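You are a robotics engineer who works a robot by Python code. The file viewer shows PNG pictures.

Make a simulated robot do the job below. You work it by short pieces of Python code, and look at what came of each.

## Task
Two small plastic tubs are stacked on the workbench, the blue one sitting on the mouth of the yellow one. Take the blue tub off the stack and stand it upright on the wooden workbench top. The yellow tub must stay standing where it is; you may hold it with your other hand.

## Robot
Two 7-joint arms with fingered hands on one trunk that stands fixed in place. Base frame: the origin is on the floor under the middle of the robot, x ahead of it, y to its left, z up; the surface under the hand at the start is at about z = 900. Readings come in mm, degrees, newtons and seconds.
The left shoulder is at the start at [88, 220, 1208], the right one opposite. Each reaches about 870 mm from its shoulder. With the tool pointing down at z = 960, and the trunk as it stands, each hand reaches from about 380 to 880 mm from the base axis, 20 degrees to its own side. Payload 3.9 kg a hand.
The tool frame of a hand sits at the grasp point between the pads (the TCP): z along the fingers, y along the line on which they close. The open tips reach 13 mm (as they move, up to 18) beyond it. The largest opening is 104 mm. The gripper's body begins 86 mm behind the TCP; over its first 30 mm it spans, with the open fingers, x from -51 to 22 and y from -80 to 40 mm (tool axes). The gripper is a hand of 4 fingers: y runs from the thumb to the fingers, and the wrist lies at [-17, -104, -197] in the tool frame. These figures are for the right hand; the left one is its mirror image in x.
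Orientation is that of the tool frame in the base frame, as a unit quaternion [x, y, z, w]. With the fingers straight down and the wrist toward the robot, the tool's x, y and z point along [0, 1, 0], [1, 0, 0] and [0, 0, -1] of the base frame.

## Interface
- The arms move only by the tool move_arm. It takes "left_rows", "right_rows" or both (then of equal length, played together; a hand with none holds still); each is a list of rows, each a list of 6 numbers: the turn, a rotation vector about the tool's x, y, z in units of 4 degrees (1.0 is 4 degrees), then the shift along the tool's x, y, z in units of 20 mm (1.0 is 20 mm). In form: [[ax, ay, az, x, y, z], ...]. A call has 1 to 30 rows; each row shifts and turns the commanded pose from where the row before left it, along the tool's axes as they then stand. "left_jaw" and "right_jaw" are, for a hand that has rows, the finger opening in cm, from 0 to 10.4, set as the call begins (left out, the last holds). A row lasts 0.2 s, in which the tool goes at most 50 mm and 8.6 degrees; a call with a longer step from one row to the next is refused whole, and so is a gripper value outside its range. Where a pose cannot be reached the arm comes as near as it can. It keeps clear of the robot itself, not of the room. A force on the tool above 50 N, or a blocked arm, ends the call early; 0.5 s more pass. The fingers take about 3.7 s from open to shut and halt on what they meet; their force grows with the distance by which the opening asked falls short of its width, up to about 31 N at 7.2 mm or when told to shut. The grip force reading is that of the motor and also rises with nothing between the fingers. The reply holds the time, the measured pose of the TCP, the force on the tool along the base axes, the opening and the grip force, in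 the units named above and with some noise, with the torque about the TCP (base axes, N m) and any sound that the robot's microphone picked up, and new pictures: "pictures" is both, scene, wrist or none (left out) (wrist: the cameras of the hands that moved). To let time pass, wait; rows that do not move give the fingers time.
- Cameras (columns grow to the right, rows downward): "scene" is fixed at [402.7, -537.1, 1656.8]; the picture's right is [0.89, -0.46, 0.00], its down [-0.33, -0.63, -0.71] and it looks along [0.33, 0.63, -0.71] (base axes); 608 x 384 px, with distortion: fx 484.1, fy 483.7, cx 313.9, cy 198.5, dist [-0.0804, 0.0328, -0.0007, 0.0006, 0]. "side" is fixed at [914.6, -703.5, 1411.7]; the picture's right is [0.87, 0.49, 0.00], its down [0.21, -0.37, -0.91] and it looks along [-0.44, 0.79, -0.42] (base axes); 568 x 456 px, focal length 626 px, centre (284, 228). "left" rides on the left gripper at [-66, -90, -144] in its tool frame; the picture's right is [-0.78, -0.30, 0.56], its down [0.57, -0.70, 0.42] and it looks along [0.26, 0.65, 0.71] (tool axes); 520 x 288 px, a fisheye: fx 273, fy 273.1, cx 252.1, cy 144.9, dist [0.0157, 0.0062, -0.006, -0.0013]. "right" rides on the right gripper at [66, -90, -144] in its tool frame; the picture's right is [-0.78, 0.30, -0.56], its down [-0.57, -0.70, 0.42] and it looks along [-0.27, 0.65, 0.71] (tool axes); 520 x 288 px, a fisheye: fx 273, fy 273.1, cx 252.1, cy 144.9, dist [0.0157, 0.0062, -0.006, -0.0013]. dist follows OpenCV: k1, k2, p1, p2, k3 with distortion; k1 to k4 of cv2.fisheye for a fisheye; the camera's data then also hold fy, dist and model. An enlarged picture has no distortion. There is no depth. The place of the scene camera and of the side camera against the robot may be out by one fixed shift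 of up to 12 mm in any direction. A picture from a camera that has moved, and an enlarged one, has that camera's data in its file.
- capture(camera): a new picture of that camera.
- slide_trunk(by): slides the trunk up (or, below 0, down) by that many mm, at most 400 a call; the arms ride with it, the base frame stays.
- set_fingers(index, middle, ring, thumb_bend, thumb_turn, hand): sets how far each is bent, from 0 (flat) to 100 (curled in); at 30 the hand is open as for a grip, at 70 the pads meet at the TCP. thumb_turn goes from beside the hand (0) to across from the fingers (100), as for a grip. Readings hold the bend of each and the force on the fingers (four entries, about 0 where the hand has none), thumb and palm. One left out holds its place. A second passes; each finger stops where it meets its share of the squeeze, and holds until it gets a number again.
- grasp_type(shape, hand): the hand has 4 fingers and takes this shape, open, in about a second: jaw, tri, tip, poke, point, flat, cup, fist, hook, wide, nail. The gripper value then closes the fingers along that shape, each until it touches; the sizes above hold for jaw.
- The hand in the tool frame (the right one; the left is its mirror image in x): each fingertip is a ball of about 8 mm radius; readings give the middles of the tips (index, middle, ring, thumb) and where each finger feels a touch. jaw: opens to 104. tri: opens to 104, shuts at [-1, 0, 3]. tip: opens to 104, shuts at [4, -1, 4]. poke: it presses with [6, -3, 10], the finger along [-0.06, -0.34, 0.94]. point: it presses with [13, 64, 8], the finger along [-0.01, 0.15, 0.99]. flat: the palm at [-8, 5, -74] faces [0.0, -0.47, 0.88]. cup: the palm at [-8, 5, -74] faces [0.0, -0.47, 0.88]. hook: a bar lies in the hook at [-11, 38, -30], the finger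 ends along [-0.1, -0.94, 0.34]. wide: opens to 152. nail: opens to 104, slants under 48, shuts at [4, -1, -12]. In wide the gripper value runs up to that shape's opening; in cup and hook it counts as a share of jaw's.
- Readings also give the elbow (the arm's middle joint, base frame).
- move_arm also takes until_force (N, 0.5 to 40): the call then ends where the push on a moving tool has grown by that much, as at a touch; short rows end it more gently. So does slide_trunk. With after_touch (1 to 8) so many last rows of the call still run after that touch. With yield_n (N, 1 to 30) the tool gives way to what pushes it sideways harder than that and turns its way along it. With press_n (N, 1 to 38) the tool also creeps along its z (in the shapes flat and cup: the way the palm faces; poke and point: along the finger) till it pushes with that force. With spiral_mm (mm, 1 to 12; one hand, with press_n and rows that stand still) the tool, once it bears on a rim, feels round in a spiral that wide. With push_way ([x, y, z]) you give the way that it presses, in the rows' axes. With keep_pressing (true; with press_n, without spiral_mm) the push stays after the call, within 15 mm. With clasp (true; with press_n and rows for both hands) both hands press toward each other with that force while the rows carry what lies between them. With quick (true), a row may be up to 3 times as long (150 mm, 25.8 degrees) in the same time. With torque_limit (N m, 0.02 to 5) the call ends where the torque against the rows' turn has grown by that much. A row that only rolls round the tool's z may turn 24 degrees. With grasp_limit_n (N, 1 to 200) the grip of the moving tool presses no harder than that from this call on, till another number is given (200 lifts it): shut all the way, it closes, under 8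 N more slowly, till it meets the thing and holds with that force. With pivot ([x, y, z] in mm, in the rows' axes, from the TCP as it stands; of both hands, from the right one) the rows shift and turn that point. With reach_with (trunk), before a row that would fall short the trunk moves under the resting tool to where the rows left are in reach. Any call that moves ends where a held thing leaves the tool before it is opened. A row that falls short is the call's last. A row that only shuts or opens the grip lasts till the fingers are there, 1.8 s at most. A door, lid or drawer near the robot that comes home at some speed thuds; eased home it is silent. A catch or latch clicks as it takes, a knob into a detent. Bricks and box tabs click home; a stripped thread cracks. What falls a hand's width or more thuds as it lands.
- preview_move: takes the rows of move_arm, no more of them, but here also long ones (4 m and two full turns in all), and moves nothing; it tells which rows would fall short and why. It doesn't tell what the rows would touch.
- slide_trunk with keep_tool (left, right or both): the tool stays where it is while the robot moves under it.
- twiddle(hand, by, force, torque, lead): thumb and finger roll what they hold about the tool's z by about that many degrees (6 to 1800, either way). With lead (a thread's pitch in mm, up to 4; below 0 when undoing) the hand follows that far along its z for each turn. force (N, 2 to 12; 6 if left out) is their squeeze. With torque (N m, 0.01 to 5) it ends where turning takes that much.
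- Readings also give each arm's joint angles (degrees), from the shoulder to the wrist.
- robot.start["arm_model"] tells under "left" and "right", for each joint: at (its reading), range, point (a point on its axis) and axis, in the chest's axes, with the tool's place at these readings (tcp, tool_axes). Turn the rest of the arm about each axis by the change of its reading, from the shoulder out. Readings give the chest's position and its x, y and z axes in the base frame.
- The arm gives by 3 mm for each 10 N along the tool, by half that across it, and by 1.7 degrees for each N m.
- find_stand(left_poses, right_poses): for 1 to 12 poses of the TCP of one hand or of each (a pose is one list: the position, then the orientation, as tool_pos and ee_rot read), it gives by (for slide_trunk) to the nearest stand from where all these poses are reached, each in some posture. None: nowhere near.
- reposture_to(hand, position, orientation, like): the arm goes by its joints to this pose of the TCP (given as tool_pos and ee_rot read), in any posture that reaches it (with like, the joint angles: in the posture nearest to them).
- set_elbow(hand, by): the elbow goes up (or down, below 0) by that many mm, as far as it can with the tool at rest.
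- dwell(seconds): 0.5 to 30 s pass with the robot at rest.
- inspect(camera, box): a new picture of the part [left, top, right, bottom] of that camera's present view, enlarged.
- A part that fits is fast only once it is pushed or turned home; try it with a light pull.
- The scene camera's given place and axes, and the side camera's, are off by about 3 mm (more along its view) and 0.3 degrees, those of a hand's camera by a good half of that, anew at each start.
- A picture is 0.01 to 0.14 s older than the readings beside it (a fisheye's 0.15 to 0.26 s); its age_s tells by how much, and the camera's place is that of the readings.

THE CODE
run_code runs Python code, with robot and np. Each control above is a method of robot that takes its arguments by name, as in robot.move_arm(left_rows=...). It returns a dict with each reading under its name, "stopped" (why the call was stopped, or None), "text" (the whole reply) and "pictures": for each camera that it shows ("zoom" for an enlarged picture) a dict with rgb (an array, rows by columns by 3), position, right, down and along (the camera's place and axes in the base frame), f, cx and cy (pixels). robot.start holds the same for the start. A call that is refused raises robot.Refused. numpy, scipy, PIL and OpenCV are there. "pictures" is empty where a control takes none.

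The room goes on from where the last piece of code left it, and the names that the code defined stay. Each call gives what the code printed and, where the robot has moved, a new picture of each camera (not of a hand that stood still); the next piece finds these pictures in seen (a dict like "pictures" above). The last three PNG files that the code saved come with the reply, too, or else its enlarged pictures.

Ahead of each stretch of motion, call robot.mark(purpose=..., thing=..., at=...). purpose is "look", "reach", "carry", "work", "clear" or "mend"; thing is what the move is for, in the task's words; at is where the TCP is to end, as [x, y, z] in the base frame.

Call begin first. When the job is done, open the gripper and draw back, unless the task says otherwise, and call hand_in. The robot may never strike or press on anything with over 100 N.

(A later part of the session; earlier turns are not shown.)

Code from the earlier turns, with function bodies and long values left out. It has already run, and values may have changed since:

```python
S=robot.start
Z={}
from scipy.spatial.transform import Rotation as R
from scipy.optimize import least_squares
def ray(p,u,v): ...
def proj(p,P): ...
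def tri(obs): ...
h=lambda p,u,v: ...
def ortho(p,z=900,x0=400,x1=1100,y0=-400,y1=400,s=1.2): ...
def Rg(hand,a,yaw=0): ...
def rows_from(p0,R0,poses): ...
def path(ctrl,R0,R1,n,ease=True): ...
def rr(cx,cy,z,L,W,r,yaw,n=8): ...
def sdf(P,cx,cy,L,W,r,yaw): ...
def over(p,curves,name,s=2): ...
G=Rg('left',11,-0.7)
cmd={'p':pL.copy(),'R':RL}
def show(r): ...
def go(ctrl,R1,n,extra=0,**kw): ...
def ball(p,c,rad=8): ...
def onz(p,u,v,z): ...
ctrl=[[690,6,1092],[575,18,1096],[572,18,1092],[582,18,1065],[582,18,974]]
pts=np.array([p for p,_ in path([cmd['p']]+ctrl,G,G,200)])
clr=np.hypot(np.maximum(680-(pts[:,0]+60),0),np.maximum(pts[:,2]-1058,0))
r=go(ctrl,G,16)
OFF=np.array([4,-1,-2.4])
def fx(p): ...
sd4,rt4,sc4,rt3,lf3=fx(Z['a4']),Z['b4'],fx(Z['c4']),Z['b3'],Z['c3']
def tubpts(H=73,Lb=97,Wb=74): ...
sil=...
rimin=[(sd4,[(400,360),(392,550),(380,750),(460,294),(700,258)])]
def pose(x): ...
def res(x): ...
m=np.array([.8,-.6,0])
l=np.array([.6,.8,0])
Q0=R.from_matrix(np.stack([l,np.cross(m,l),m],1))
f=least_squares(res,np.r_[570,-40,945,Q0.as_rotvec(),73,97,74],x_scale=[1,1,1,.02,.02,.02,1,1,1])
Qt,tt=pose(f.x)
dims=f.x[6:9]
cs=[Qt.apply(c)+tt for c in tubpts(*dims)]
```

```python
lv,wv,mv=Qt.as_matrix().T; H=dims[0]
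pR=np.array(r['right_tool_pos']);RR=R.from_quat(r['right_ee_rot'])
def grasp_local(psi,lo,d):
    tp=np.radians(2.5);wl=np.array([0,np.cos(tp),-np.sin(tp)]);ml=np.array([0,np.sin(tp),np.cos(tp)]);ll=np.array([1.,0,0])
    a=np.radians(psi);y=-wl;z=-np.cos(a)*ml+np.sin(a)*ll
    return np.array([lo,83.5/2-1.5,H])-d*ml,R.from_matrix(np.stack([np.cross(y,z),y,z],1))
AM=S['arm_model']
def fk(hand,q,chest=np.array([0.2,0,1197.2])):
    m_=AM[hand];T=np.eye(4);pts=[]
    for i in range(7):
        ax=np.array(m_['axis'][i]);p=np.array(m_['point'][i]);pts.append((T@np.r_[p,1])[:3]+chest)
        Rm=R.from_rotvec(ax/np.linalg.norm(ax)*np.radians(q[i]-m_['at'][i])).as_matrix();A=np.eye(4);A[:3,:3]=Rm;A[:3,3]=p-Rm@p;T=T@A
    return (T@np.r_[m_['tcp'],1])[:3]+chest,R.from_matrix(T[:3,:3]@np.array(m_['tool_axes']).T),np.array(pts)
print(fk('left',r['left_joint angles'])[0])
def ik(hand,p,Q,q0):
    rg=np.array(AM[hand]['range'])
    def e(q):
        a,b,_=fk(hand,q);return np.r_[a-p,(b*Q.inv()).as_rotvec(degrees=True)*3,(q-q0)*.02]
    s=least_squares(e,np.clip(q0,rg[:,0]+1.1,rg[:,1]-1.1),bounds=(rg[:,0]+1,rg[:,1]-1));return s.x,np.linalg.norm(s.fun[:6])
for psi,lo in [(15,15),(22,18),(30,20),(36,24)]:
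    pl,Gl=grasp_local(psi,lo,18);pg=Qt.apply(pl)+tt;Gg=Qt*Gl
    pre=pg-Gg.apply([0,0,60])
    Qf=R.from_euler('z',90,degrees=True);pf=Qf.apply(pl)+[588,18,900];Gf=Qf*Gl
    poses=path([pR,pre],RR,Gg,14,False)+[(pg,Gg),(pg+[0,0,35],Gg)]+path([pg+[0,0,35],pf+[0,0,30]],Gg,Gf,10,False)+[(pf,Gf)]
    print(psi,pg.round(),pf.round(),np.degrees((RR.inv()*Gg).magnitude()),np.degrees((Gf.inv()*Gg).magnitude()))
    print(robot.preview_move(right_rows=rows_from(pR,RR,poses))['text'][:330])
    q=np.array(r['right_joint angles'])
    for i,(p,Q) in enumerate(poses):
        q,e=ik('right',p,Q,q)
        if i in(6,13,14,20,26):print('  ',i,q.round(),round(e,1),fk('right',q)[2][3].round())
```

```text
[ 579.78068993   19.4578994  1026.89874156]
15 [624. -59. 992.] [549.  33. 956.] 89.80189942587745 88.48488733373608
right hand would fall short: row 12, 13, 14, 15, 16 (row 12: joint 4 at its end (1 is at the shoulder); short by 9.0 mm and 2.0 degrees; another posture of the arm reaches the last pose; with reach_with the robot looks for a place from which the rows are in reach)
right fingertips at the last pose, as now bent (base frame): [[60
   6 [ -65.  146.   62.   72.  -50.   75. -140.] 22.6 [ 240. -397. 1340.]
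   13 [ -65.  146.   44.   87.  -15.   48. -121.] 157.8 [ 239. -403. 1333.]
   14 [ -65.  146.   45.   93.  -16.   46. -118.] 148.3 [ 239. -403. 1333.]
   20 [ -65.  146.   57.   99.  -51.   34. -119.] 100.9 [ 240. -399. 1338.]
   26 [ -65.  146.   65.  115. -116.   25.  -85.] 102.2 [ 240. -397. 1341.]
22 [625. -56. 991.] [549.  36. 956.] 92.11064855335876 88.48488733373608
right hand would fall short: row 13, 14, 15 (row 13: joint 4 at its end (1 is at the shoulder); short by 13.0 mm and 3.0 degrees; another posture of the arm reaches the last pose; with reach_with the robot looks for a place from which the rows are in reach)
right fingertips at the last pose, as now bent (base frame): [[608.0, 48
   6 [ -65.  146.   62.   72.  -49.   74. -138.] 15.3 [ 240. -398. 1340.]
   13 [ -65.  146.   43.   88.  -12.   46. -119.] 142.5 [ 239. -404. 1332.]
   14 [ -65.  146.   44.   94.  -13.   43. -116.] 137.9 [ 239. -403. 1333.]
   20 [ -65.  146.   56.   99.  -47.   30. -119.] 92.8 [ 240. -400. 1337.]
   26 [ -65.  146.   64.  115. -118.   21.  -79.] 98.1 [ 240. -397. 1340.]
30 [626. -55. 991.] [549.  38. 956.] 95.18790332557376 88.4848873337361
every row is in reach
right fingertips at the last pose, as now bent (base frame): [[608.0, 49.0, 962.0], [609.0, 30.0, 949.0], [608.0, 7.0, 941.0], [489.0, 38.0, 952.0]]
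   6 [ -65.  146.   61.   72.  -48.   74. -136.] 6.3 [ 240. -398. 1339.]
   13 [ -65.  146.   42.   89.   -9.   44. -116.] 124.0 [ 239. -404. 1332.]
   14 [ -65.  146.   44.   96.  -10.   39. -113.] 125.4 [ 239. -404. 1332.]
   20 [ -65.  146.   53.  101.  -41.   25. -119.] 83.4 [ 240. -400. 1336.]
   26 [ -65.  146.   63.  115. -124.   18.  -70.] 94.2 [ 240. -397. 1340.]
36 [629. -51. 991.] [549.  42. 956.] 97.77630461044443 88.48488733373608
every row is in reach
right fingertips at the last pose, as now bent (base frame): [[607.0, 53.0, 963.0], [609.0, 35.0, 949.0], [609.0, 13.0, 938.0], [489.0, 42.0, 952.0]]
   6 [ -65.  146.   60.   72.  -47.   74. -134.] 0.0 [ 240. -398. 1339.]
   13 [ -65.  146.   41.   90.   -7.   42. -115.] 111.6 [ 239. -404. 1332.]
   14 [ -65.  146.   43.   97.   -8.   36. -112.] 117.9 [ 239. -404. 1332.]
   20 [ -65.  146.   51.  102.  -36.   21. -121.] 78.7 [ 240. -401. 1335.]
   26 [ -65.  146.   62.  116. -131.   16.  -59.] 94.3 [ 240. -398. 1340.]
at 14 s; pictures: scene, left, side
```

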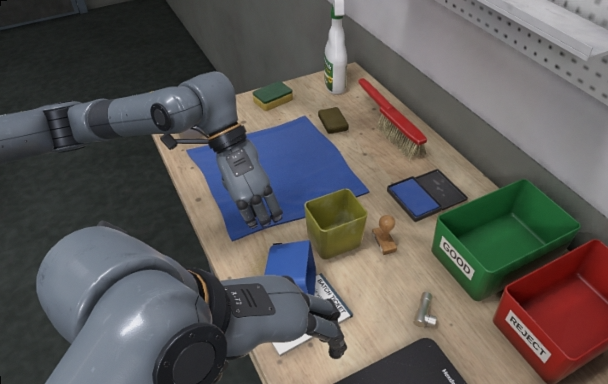

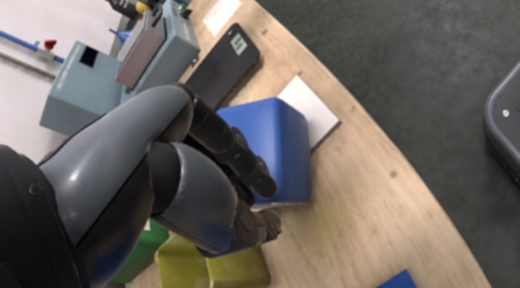

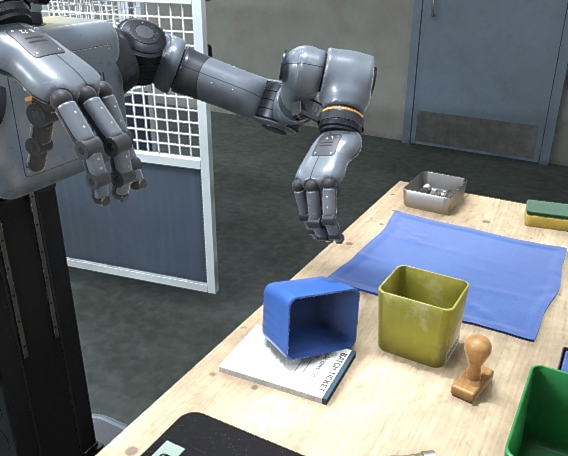

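```python
def hand_spheres(op):
    t=op/2+8;k=op/104
    ch=[[(7+5*k,t,5,9),(8+4*k,22+30*k+4,-10,11),(10+2*k,36+8*k+3,-35,12),(13,30,-80,12)],
        [(-11,t,5,9),(-11,26+34*k+4,-9,11),(-11,45+12*k+3,-35,12),(-11,32,-80,12)],
        [(-30-5*k,t,1,9),(-31-4*k,22+32*k+4,-14,11),(-34-2*k,36+10*k+3,-38,12),(-39,28,-83,12)],
        [(0,-t,3,9),(0,-22-32*k,-19,12),(0,-32-12*k,-52,15),(3,-30,-100,20)]]
    out=[]
    for c in ch:
        c=np.array(c,float)
        for a,b in zip(c[:-1],c[1:]): out+=list(np.linspace(a,b,5))
    for x in(-33,-11,8):
        for y,z in[(12,-92),(-15,-112),(-40,-135)]: out.append([x,y,z,19])
    out+=[[66,-90,-144,25],[-17,-104,-197,45],[-17,-65,-150,38]]
    return np.array(out)
def shell(Lt,Wt,Lb,Wb,H):
    out=[]
    for s in np.linspace(0,1,20):
        c=rr(0,0,s*H,Lb+(Lt-Lb)*s-3,Wb+(Wt-Wb)*s-3,8.5,0,4);c=np.vstack([c,c[:1]])
        for a,b in zip(c[:-1],c[1:]): out+=list(np.linspace(a,b,max(1,int(np.linalg.norm(b-a)/3)),endpoint=False))
    return np.array(out)
from scipy.spatial import cKDTree
BL=shell(107,83.5,101,77,H);YL=shell(100,87,90,76,96)+[733,3,900]
kb,ky=cKDTree(Qt.apply(BL)+tt),cKDTree(YL)
def clear(p,Q,op):
    s=hand_spheres(op);c=Q.apply(s[:,:3])+p
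    return [round(float(v),1) for v in((kb.query(c)[0]-s[:,3]-1.5).min(),(ky.query(c)[0]-s[:,3]-1.5).min(),(c[:,2]-s[:,3]).min())]
for lo in(20,23,26):
    pl,Gl=grasp_local(30,lo,20);pg=Qt.apply(pl)+tt;Gg=Qt*Gl
    print(lo,[clear(pg-Gg.apply([0,0,b]),Gg,34) for b in(0,20,40,65)])
pl,Gl=grasp_local(30,23,20);pg=Qt.apply(pl)+tt;Gg=Qt*Gl;pre=pg-Gg.apply([0,0,62])
posesR=path([pR,[590,-260,1130],[650,-175,1025],pre],RR,Gg,20)
print(pre,[clear(p,Q,max(34,104-5.5*(i+1))) for i,(p,Q) in enumerate(posesR)][10:])
posesL=path([cmd['p'],[575,60,1110],[560,230,1130]],cmd['R'],cmd['R'],20)
rowsR=rows_from(pR,RR,posesR);rowsL=rows_from(cmd['p'],cmd['R'],posesL)
print(np.linalg.norm(np.array(rowsR)[:,:3],axis=1).max()*4)
print(robot.preview_move(right_rows=rows_from(pR,RR,posesR+[(pg,Gg)]),left_rows=rowsL+[[0]*6])['text'])
```

```text
20 [[4.2, 44.4, 937.0], [6.0, 46.2, 941.8], [8.4, 50.9, 946.6], [13.7, 63.0, 952.7]]
23 [[6.7, 41.7, 936.6], [8.2, 43.5, 941.4], [10.9, 48.0, 946.2], [15.4, 60.1, 952.2]]
26 [[4.8, 39.0, 936.2], [10.5, 40.8, 941.0], [13.3, 45.1, 945.8], [17.3, 57.2, 951.8]]
[ 655.79801673 -103.55839741 1005.19648082] [[82.2, 162.6, 1029.8], [65.6, 140.6, 1011.9], [53.5, 120.8, 996.7], [41.7, 103.7, 983.6], [32.3, 89.5, 973.3], [22.4, 78.2, 964.4], [16.6, 69.5, 958.2], [14.5, 63.2, 954.3], [14.3, 59.5, 952.2], [14.4, 58.3, 951.5]]
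7.445334367518686
right hand would fall short: row 19 (row 19: joint 4 at its end (1 is at the shoulder); short by 5.0 mm and 2.0 degrees; another posture of the arm reaches the last pose; with reach_with the robot looks for a place from which the rows are in reach)
left fingertips at the last pose, as now bent (base frame): [[553.0, 227.0, 1127.0], [570.0, 225.0, 1130.0], [589.0, 215.0, 1138.0], [559.0, 244.0, 1129.0]]
right fingertips at the last pose, as now bent (base frame): [[641.0, -56.0, 932.0], [621.0, -67.0, 931.0], [601.0, -81.0, 933.0], [620.0, -37.0, 1048.0]]
at 14 s; pictures: scene, side
```

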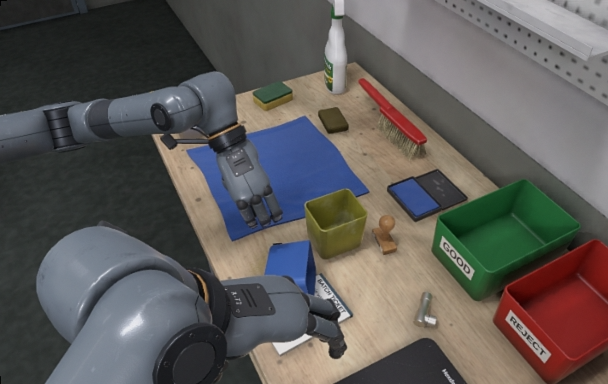

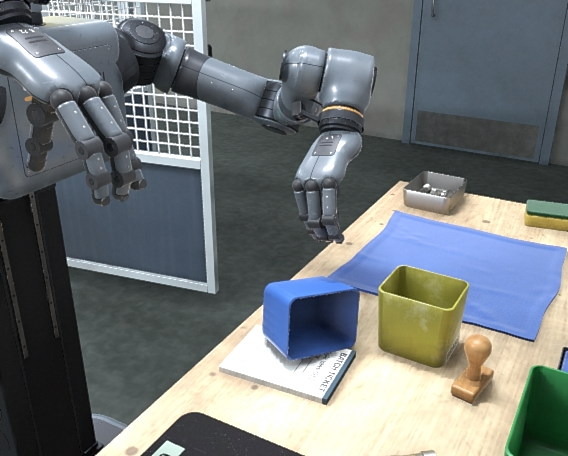

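```python
pl,Gl=grasp_local(32,24,20);pg=Qt.apply(pl)+tt;Gg=Qt*Gl;pre=pg-Gg.apply([0,0,66]);Gp=Qt*grasp_local(42,24,20)[1]
posesR=path([pR,[590,-260,1130],[648,-178,1025],pre],RR,Gp,20)
posesIn=path([pre,pg],Gp,Gg,8)
print(pre,pg,[clear(p,Q,max(34,104-5.5*(i+1))) for i,(p,Q) in enumerate(posesR)][12:])
print([clear(p,Q,34) for p,Q in posesIn])
rowsR=rows_from(pR,RR,posesR)
print(np.linalg.norm(np.array(rowsR)[:,:3],axis=1).max()*4)
print([round(np.linalg.norm(p+Q.apply([-17,-104,-197])-[88,-220,1208])) for p,Q in posesR+posesIn])
pv=robot.preview_move(right_rows=rows_from(pR,RR,posesR+posesIn),left_rows=rowsL+[[0]*6]*8)['text'];print(pv)
```

```text
[ 656.18496949 -107.18217548 1006.06517458] [626.85279046 -50.24216281 990.14480302] [[54.2, 124.7, 996.6], [42.1, 107.7, 983.5], [29.4, 93.6, 973.3], [19.1, 82.2, 964.4], [13.6, 73.4, 958.3], [12.3, 67.1, 954.5], [12.7, 63.3, 952.5], [12.7, 62.0, 951.8]]
[[12.0, 60.4, 951.2], [10.1, 56.1, 949.6], [7.8, 50.5, 947.1], [5.9, 45.8, 944.1], [4.7, 43.0, 941.2], [4.4, 42.2, 938.7], [5.3, 41.5, 937.0], [4.9, 41.2, 936.4]]
7.867352195106331
[359, 365, 376, 390, 408, 429, 452, 475, 499, 521, 541, 559, 573, 584, 592, 597, 600, 602, 602, 603, 603, 603, 603, 603, 604, 605, 605, 606]
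every row is in reach
left fingertips at the last pose, as now bent (base frame): [[553.0, 227.0, 1127.0], [570.0, 225.0, 1130.0], [589.0, 215.0, 1138.0], [559.0, 244.0, 1129.0]]
right fingertips at the last pose, as now bent (base frame): [[642.0, -56.0, 932.0], [621.0, -66.0, 931.0], [601.0, -80.0, 933.0], [621.0, -37.0, 1048.0]]
at 14 s; pictures: scene, side
```

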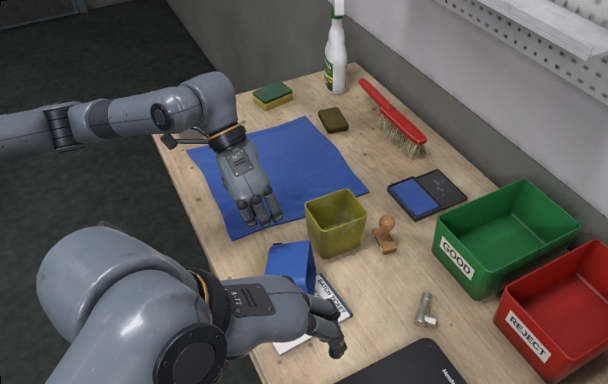

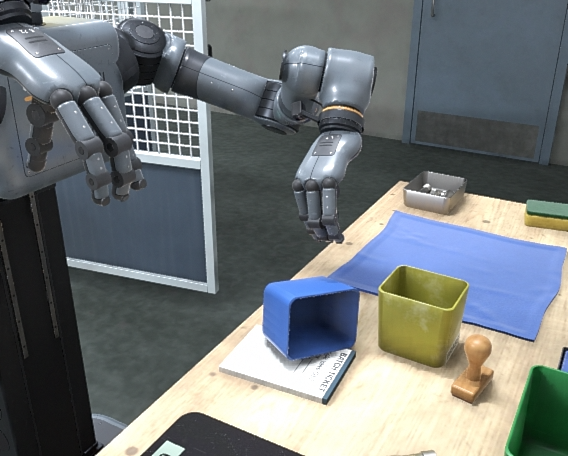

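```python
robot.mark(purpose='mend',thing='blue tub',at=[round(float(v)) for v in pg])
r=robot.move_arm(right_rows=rowsR,left_rows=rowsL,right_jaw=3.2,left_jaw=10.4)
print(r['text'])
cR={'p':pre.copy(),'R':Gp}
for n,(c,b) in zip('abc',[('side',[230,220,450,420]),('right',[120,60,400,288]),('left',[300,0,520,200])]):
    z=robot.inspect(camera=c,box=b)['pictures']['zoom'];Z[n+'5']=z=fx(z) if c in('side','scene') else z;over(z,cs[:2],n+'.png')
```

```text
clock: 19.2
left_tool_pos: [558.3, 232.0, 1131.0]
left_ee_rot: [0.995, -0.006, 0.095, 0.004]
left_force: [0.3, 0.0, -0.6]
left_moment: [0.0, -0.02, -0.01]
left_width: 103.9
left_grip_force: 0.1
left_shape: wide
left_bend: [31.0, 30.0, 30.0, 35.0, 98.0]
left_finger forces: [0.0, 0.0, 0.1, 0.1, 0.1, 0.1]
left_fingertips: [[-12.2, 56.9, 2.5], [10.4, 59.6, 3.7], [35.2, 60.8, 0.8], [0.2, -59.9, 1.5]]
left_joint angles: [46.6, 61.3, -10.5, 103.2, 103.7, -94.9, -47.7]
left_elbow: [257.4, 443.9, 1145.4]
right_tool_pos: [656.3, -108.4, 1006.5]
right_ee_rot: [0.777, 0.125, -0.084, -0.611]
right_force: [0.5, 0.1, -0.5]
right_moment: [0.04, -0.01, 0.04]
right_width: 33.5
right_grip_force: 0.0
right_shape: jaw
right_bend: [58.0, 58.0, 57.0, 57.0, 100.0]
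right_finger forces: [0.0, 0.1, 0.0, 0.0, 0.1, 0.0]
right_fingertips: [[9.2, 23.9, 3.1], [-11.1, 23.1, 4.7], [-32.2, 24.1, 0.8], [-0.7, -24.6, 2.6]]
right_joint angles: [63.1, 35.9, -36.9, 36.3, -83.5, 97.1, -100.6]
right_elbow: [346.3, -324.4, 1131.5]
left joints allow a turn about the tool's z of: [130.0, -200.0]
right joints allow a turn about the tool's z of: [10.0, -70.0]
trunk travel left (down, up): [-651.0, 289.0]
chest position: [0.2, 0.1, 1197.1]
chest axes: [[1.0, 0.0, -0.0003], [0.0, 1.0, -0.0001], [0.0003, 0.0001, 1.0]]
at 19 s; pictures: scene, right, left, side, a.png, b.png, c.png
```

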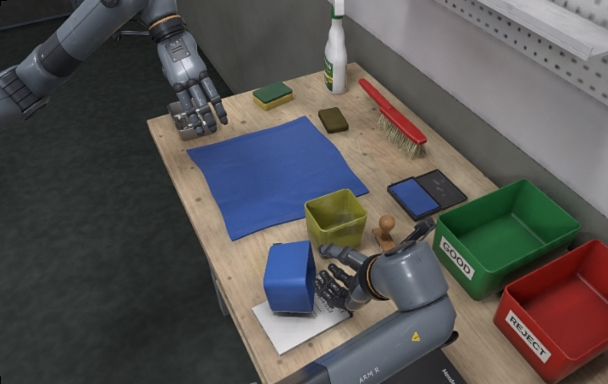

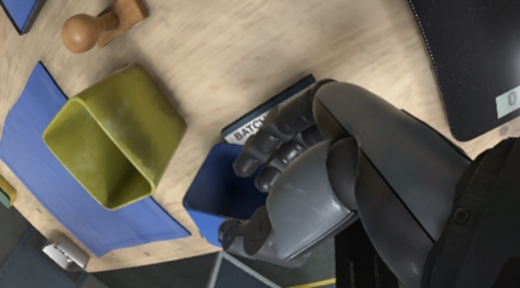

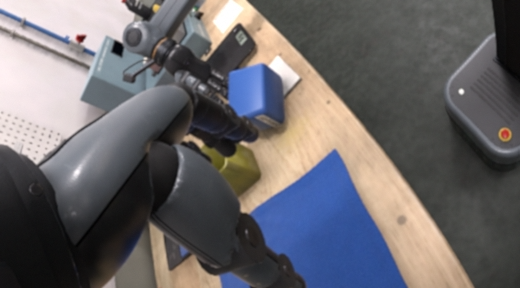

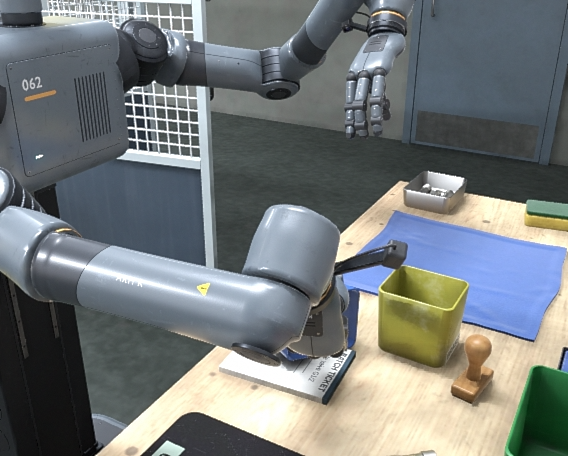

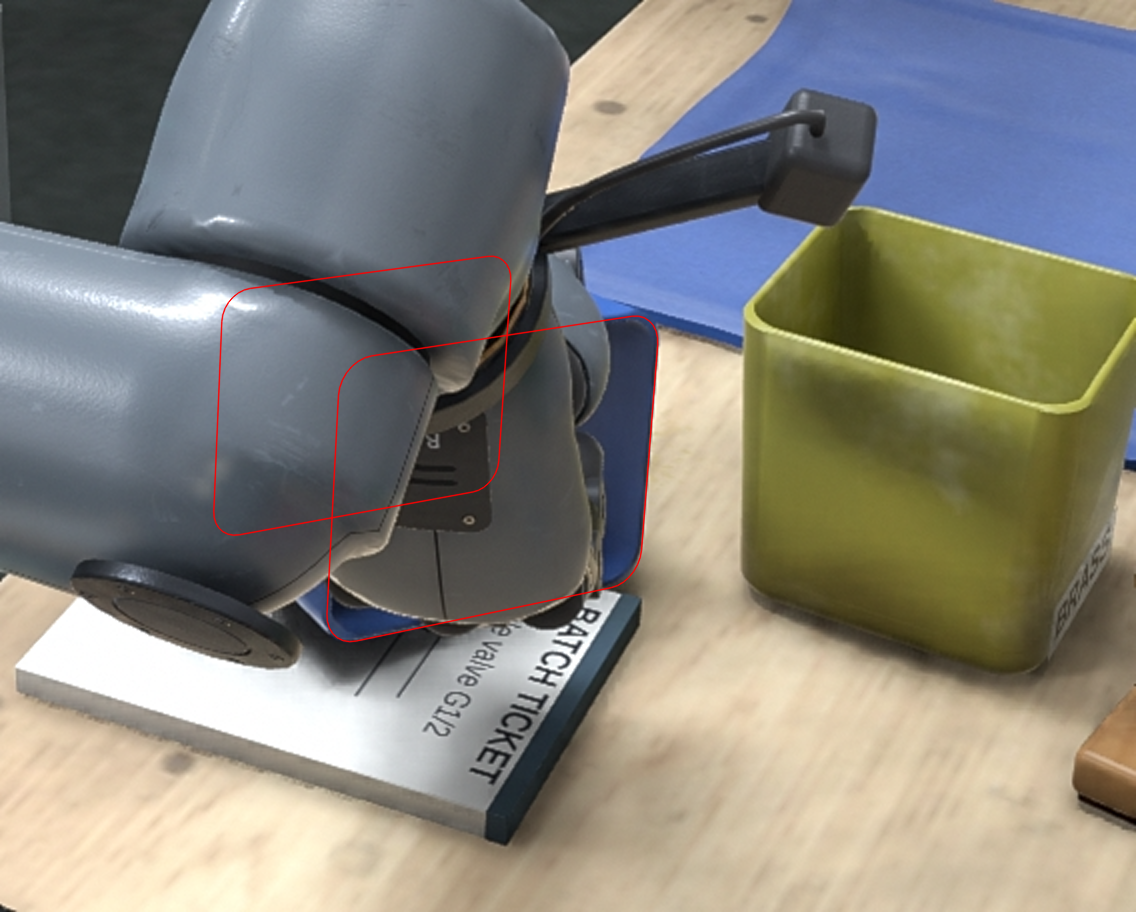

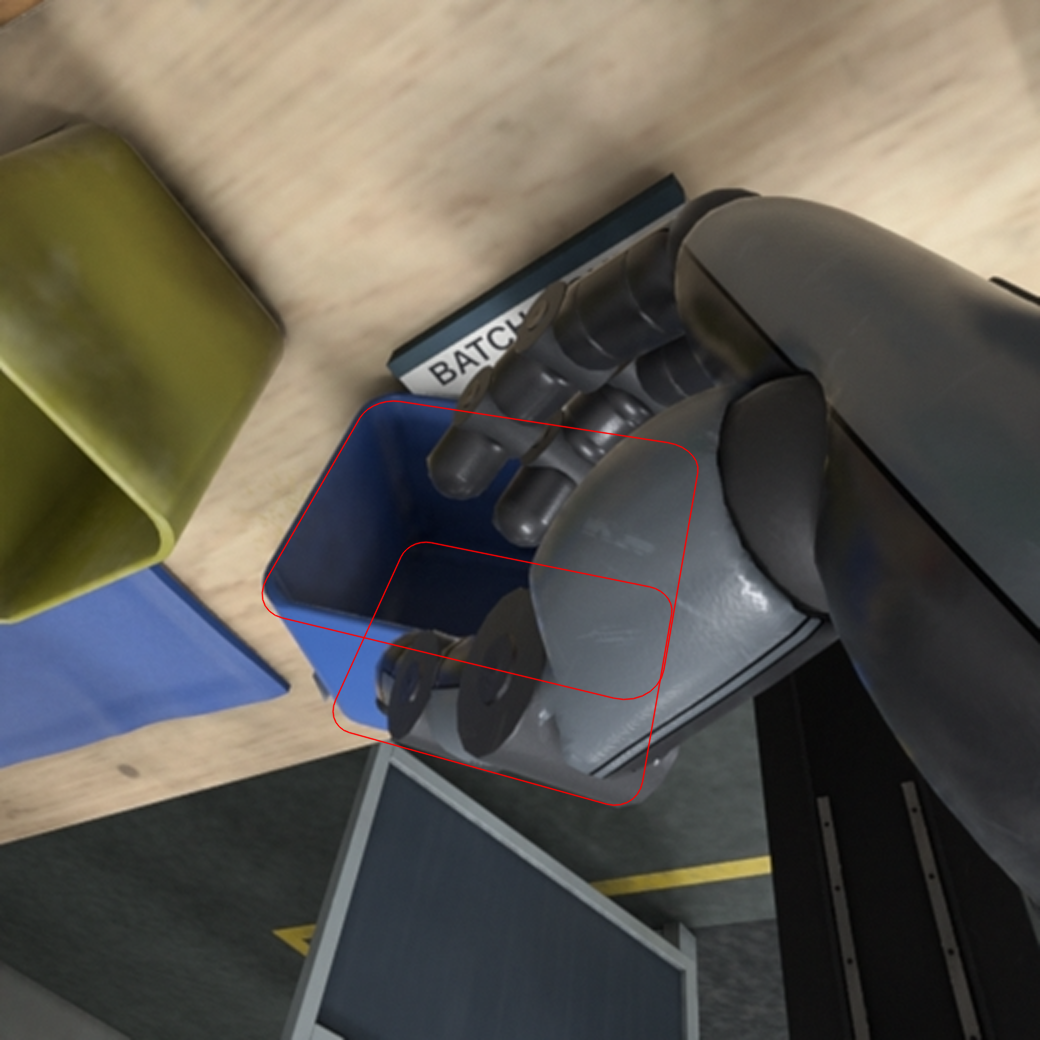

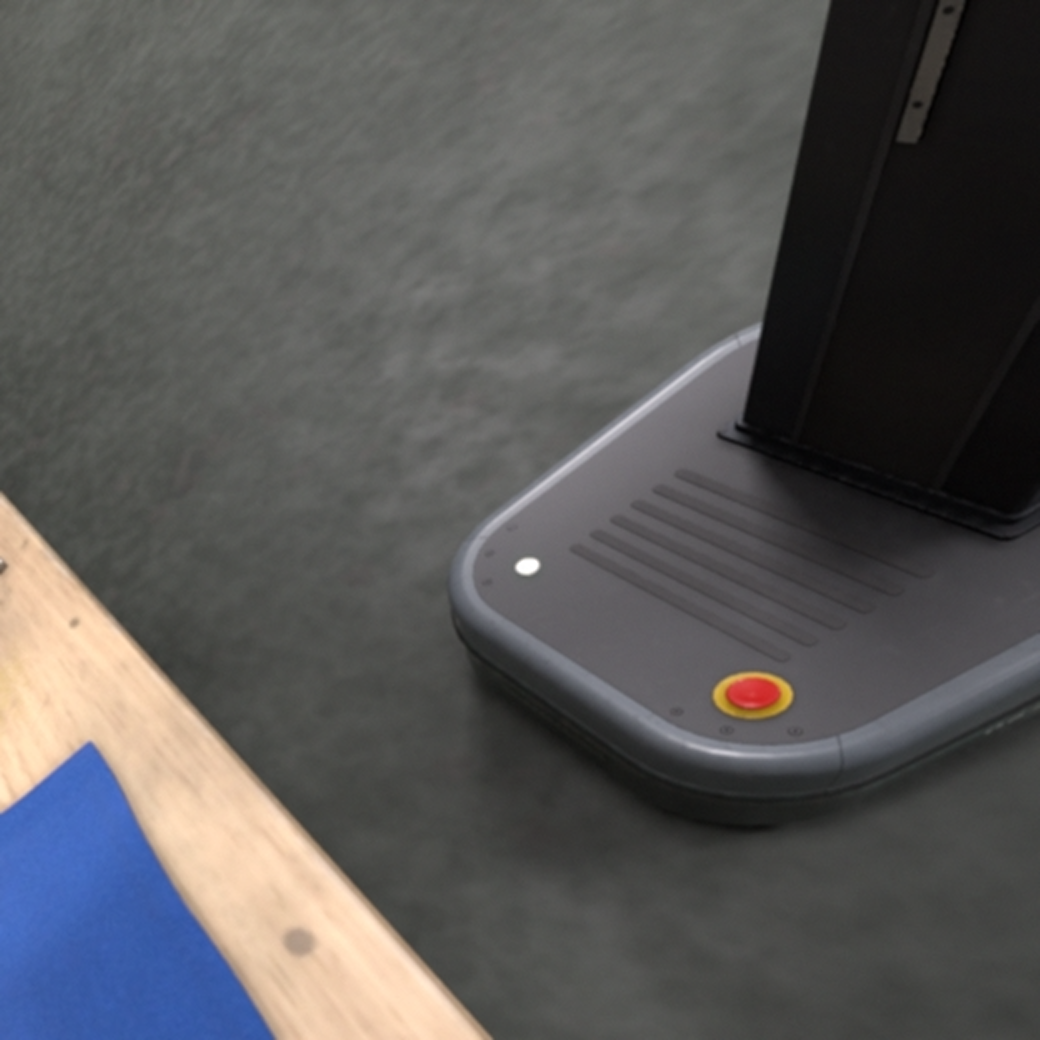

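```python
def showR(r):
    for k in ['stopped','clock','right_tool_pos','right_ee_rot','right_force','right_mean force','right_moment','right_width','right_grip_force','right_bend','right_finger forces','right_fingertips','right_touch','right_joint angles','right_elbow']:
        print(k,r.get(k))
def runR(poses,extra=0,**kw):
    rows=rows_from(cR['p'],cR['R'],poses)+[[0.]*6]*extra
    pv=robot.preview_move(right_rows=rows)['text']
    assert 'every row is in reach' in pv,pv
    r=robot.move_arm(right_rows=rows,**kw)
    if r['stopped']: cR['p']=np.array(r['right_tool_pos']);cR['R']=R.from_quat(r['right_ee_rot'])
    else: cR['p']=np.array(poses[-1][0],float);cR['R']=poses[-1][1]
    return r
pg2=pg-0.8*wv
r=runR(path([pre,pg2],Gp,Gg,9));showR(r)
for n,(c,b) in zip('abc',[('scene',[240,210,380,340]),('right',[150,60,400,288]),('left',[200,40,320,150])]):
    z=robot.inspect(camera=c,box=b)['pictures']['zoom'];Z[n+'6']=z=fx(z) if c in('side','scene') else z;over(z,cs[:2],n+'.png')
```

```text
stopped None
clock 21.2
right_tool_pos [624.9, -50.5, 989.0]
right_ee_rot [0.767, 0.178, -0.152, -0.597]
right_force [-0.2, 0.2, -0.4]
right_mean force None
right_moment [0.0, -0.01, -0.01]
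right_width 33.5
right_grip_force 0.0
right_bend [58.0, 58.0, 57.0, 57.0, 100.0]
right_finger forces [0.0, 0.0, 0.0, 0.1, 0.1, 0.0]
right_fingertips [[9.2, 23.9, 3.1], [-11.1, 23.1, 4.7], [-32.2, 24.1, 0.8], [-0.7, -24.6, 2.6]]
right_touch None
right_joint angles [65.0, 29.8, -40.6, 35.3, -84.3, 99.7, -103.2]
right_elbow [358.0, -291.8, 1126.2]
at 21 s; pictures: scene, right, side, a.png, b.png, c.png
```

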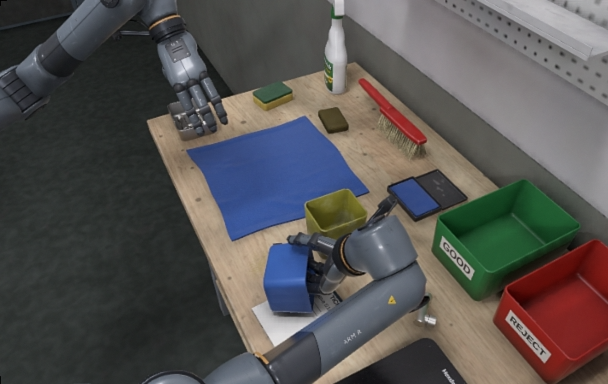

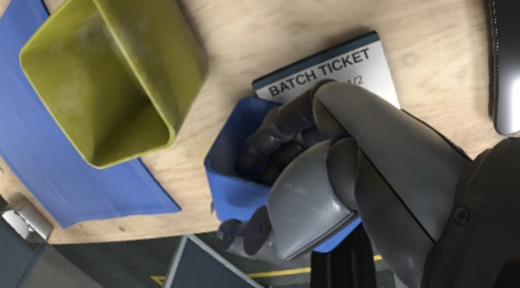

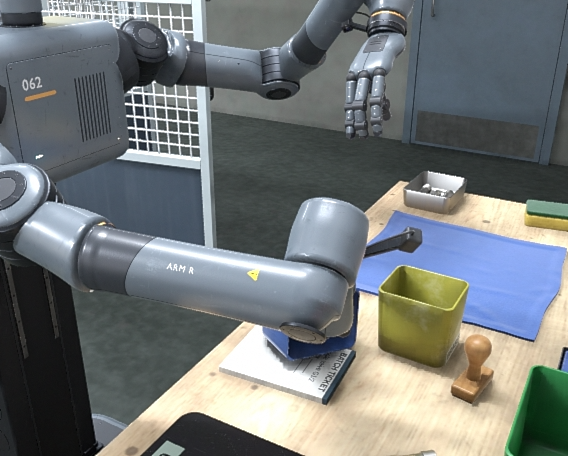

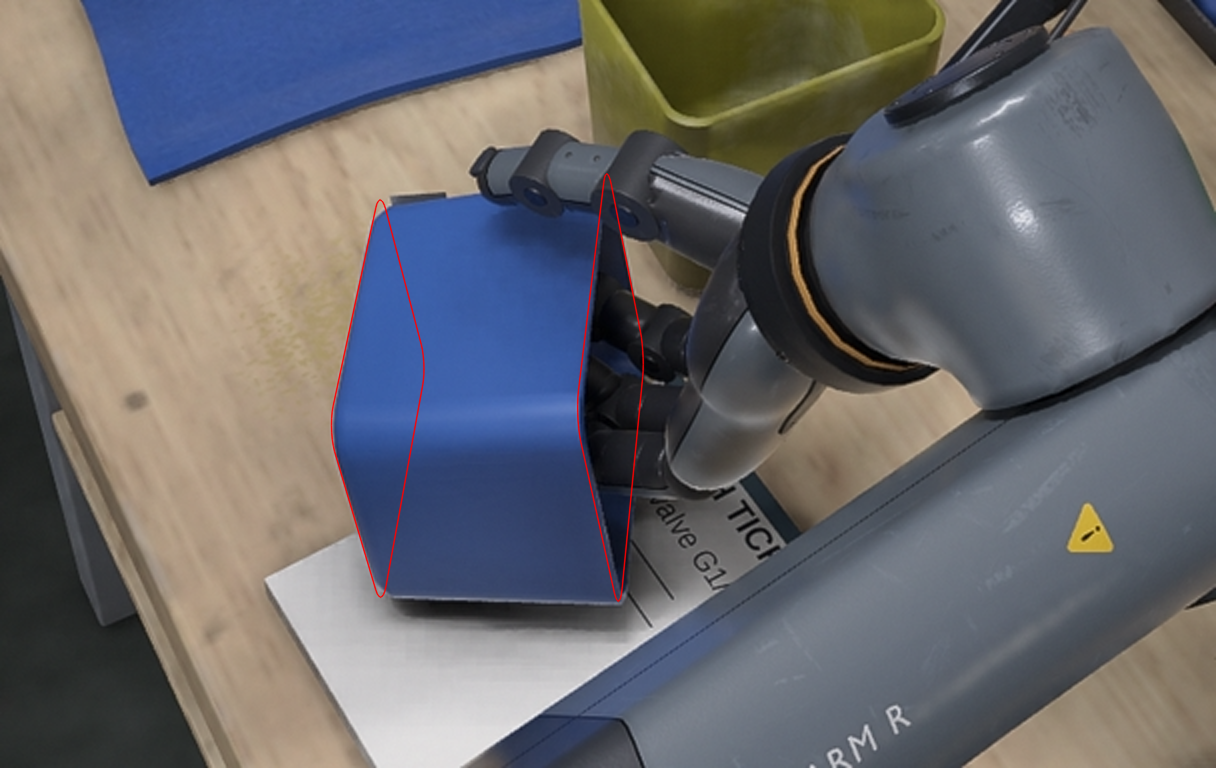

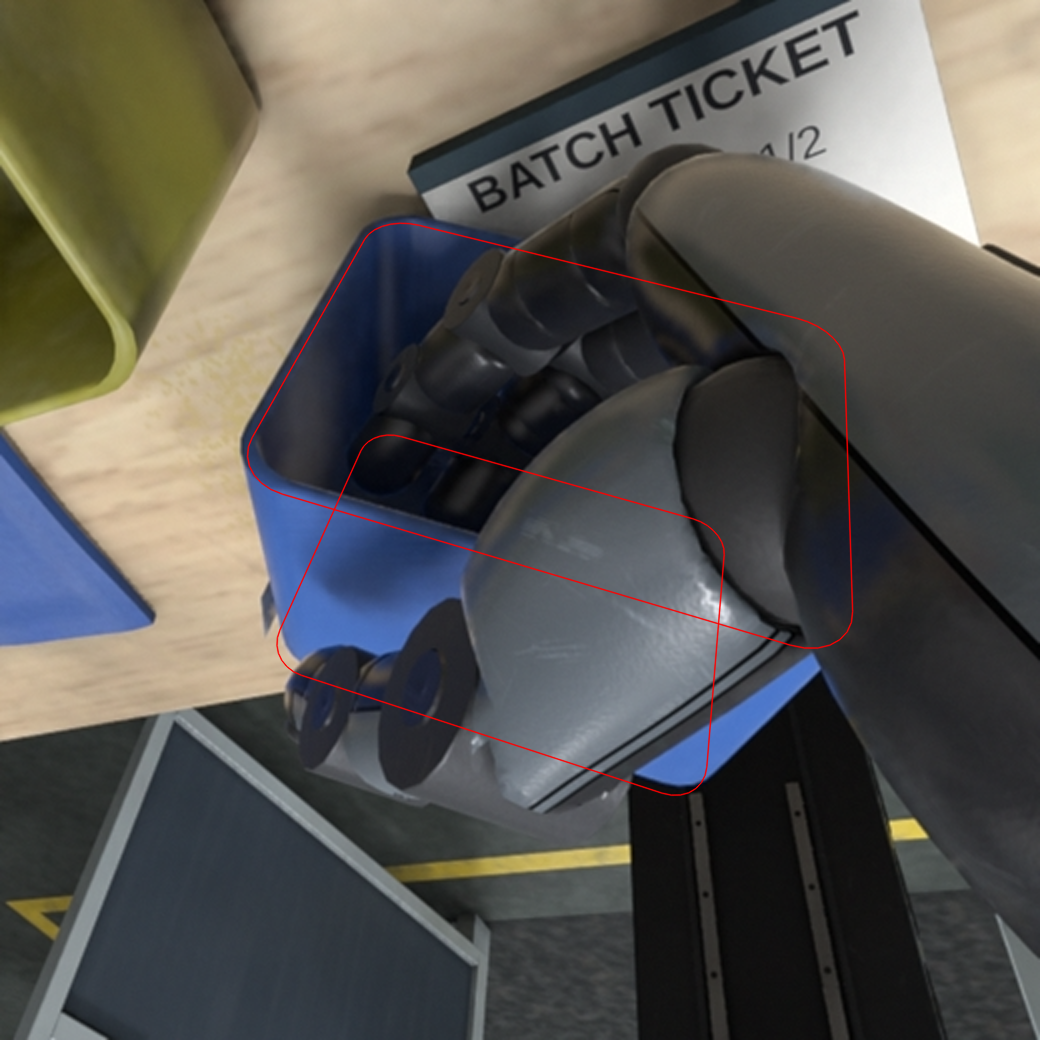

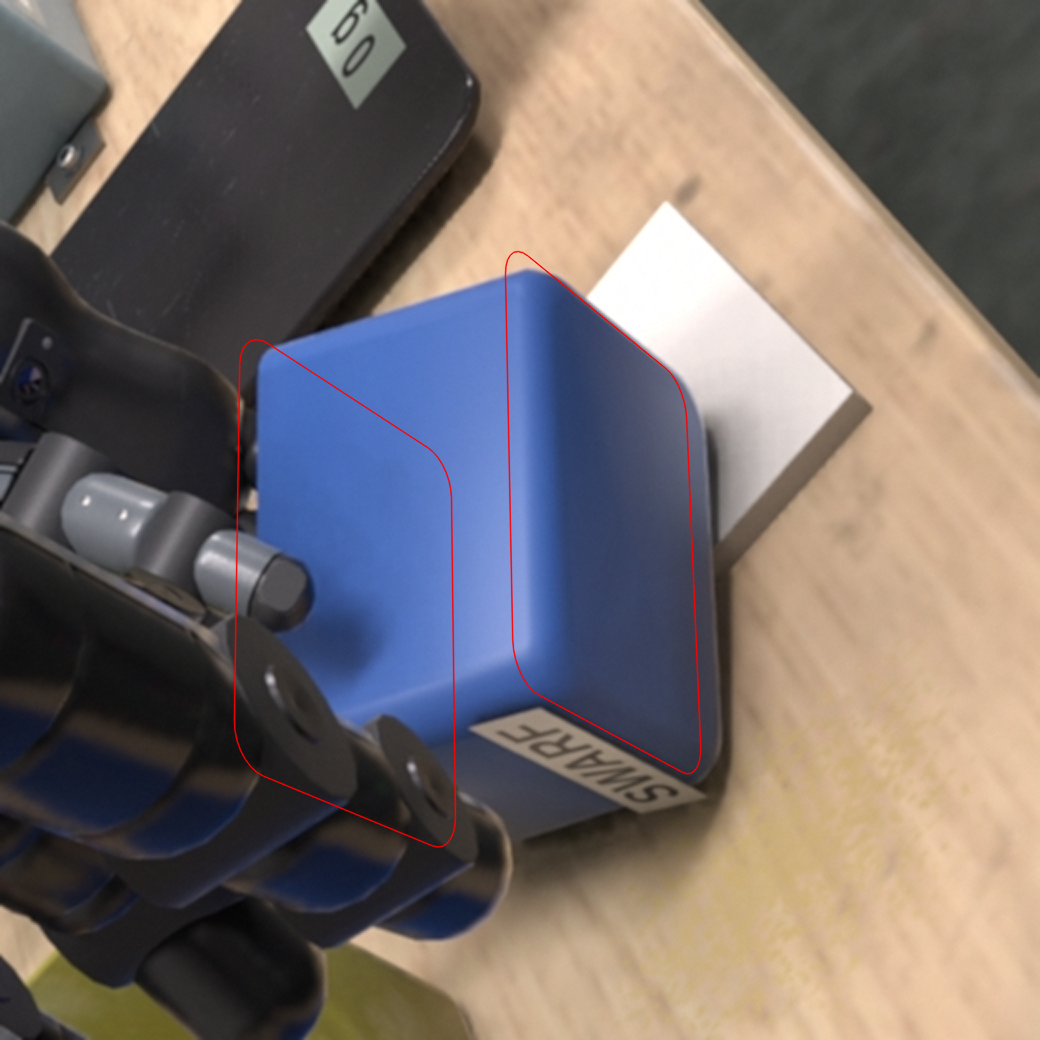

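```python
r=robot.move_arm(right_rows=[[0]*6],right_jaw=0,grasp_limit_n=22);showR(r)
for n,(c,b) in zip('abc',[('scene',[240,210,380,340]),('right',[150,60,400,288]),('left',[200,40,320,150])]):
    z=robot.inspect(camera=c,box=b)['pictures']['zoom'];Z[n+'7']=z=fx(z) if c in('side','scene') else z;over(z,cs[:2],n+'.png')
```

```text
stopped None
clock 23.9
right_tool_pos [625.4, -50.6, 989.0]
right_ee_rot [0.768, 0.179, -0.151, -0.596]
right_force [0.4, 0.5, 0.7]
right_mean force [-0.16, -0.06, -0.1]
right_moment [-0.01, -0.07, 0.03]
right_width 0.3
right_grip_force 21.9
right_bend [71.0, 71.0, 71.0, 68.0, 100.0]
right_finger forces [10.1, 7.2, 1.8, 0.0, 19.7, 0.1]
right_fingertips [[6.8, 5.0, 2.3], [-11.0, 3.9, 4.1], [-30.1, 5.7, 0.8], [-0.5, -8.9, 2.3]]
right_touch [[6.3, -0.3, 3.6], [-10.9, -0.1, 4.1], [-29.3, -0.6, -0.5], [0.0, -3.0, 1.7]]
right_joint angles [65.0, 29.8, -40.6, 35.2, -84.3, 99.6, -103.2]
right_elbow [356.2, -291.5, 1129.4]
at 24 s; pictures: scene, right, side, a.png, b.png, c.png
```

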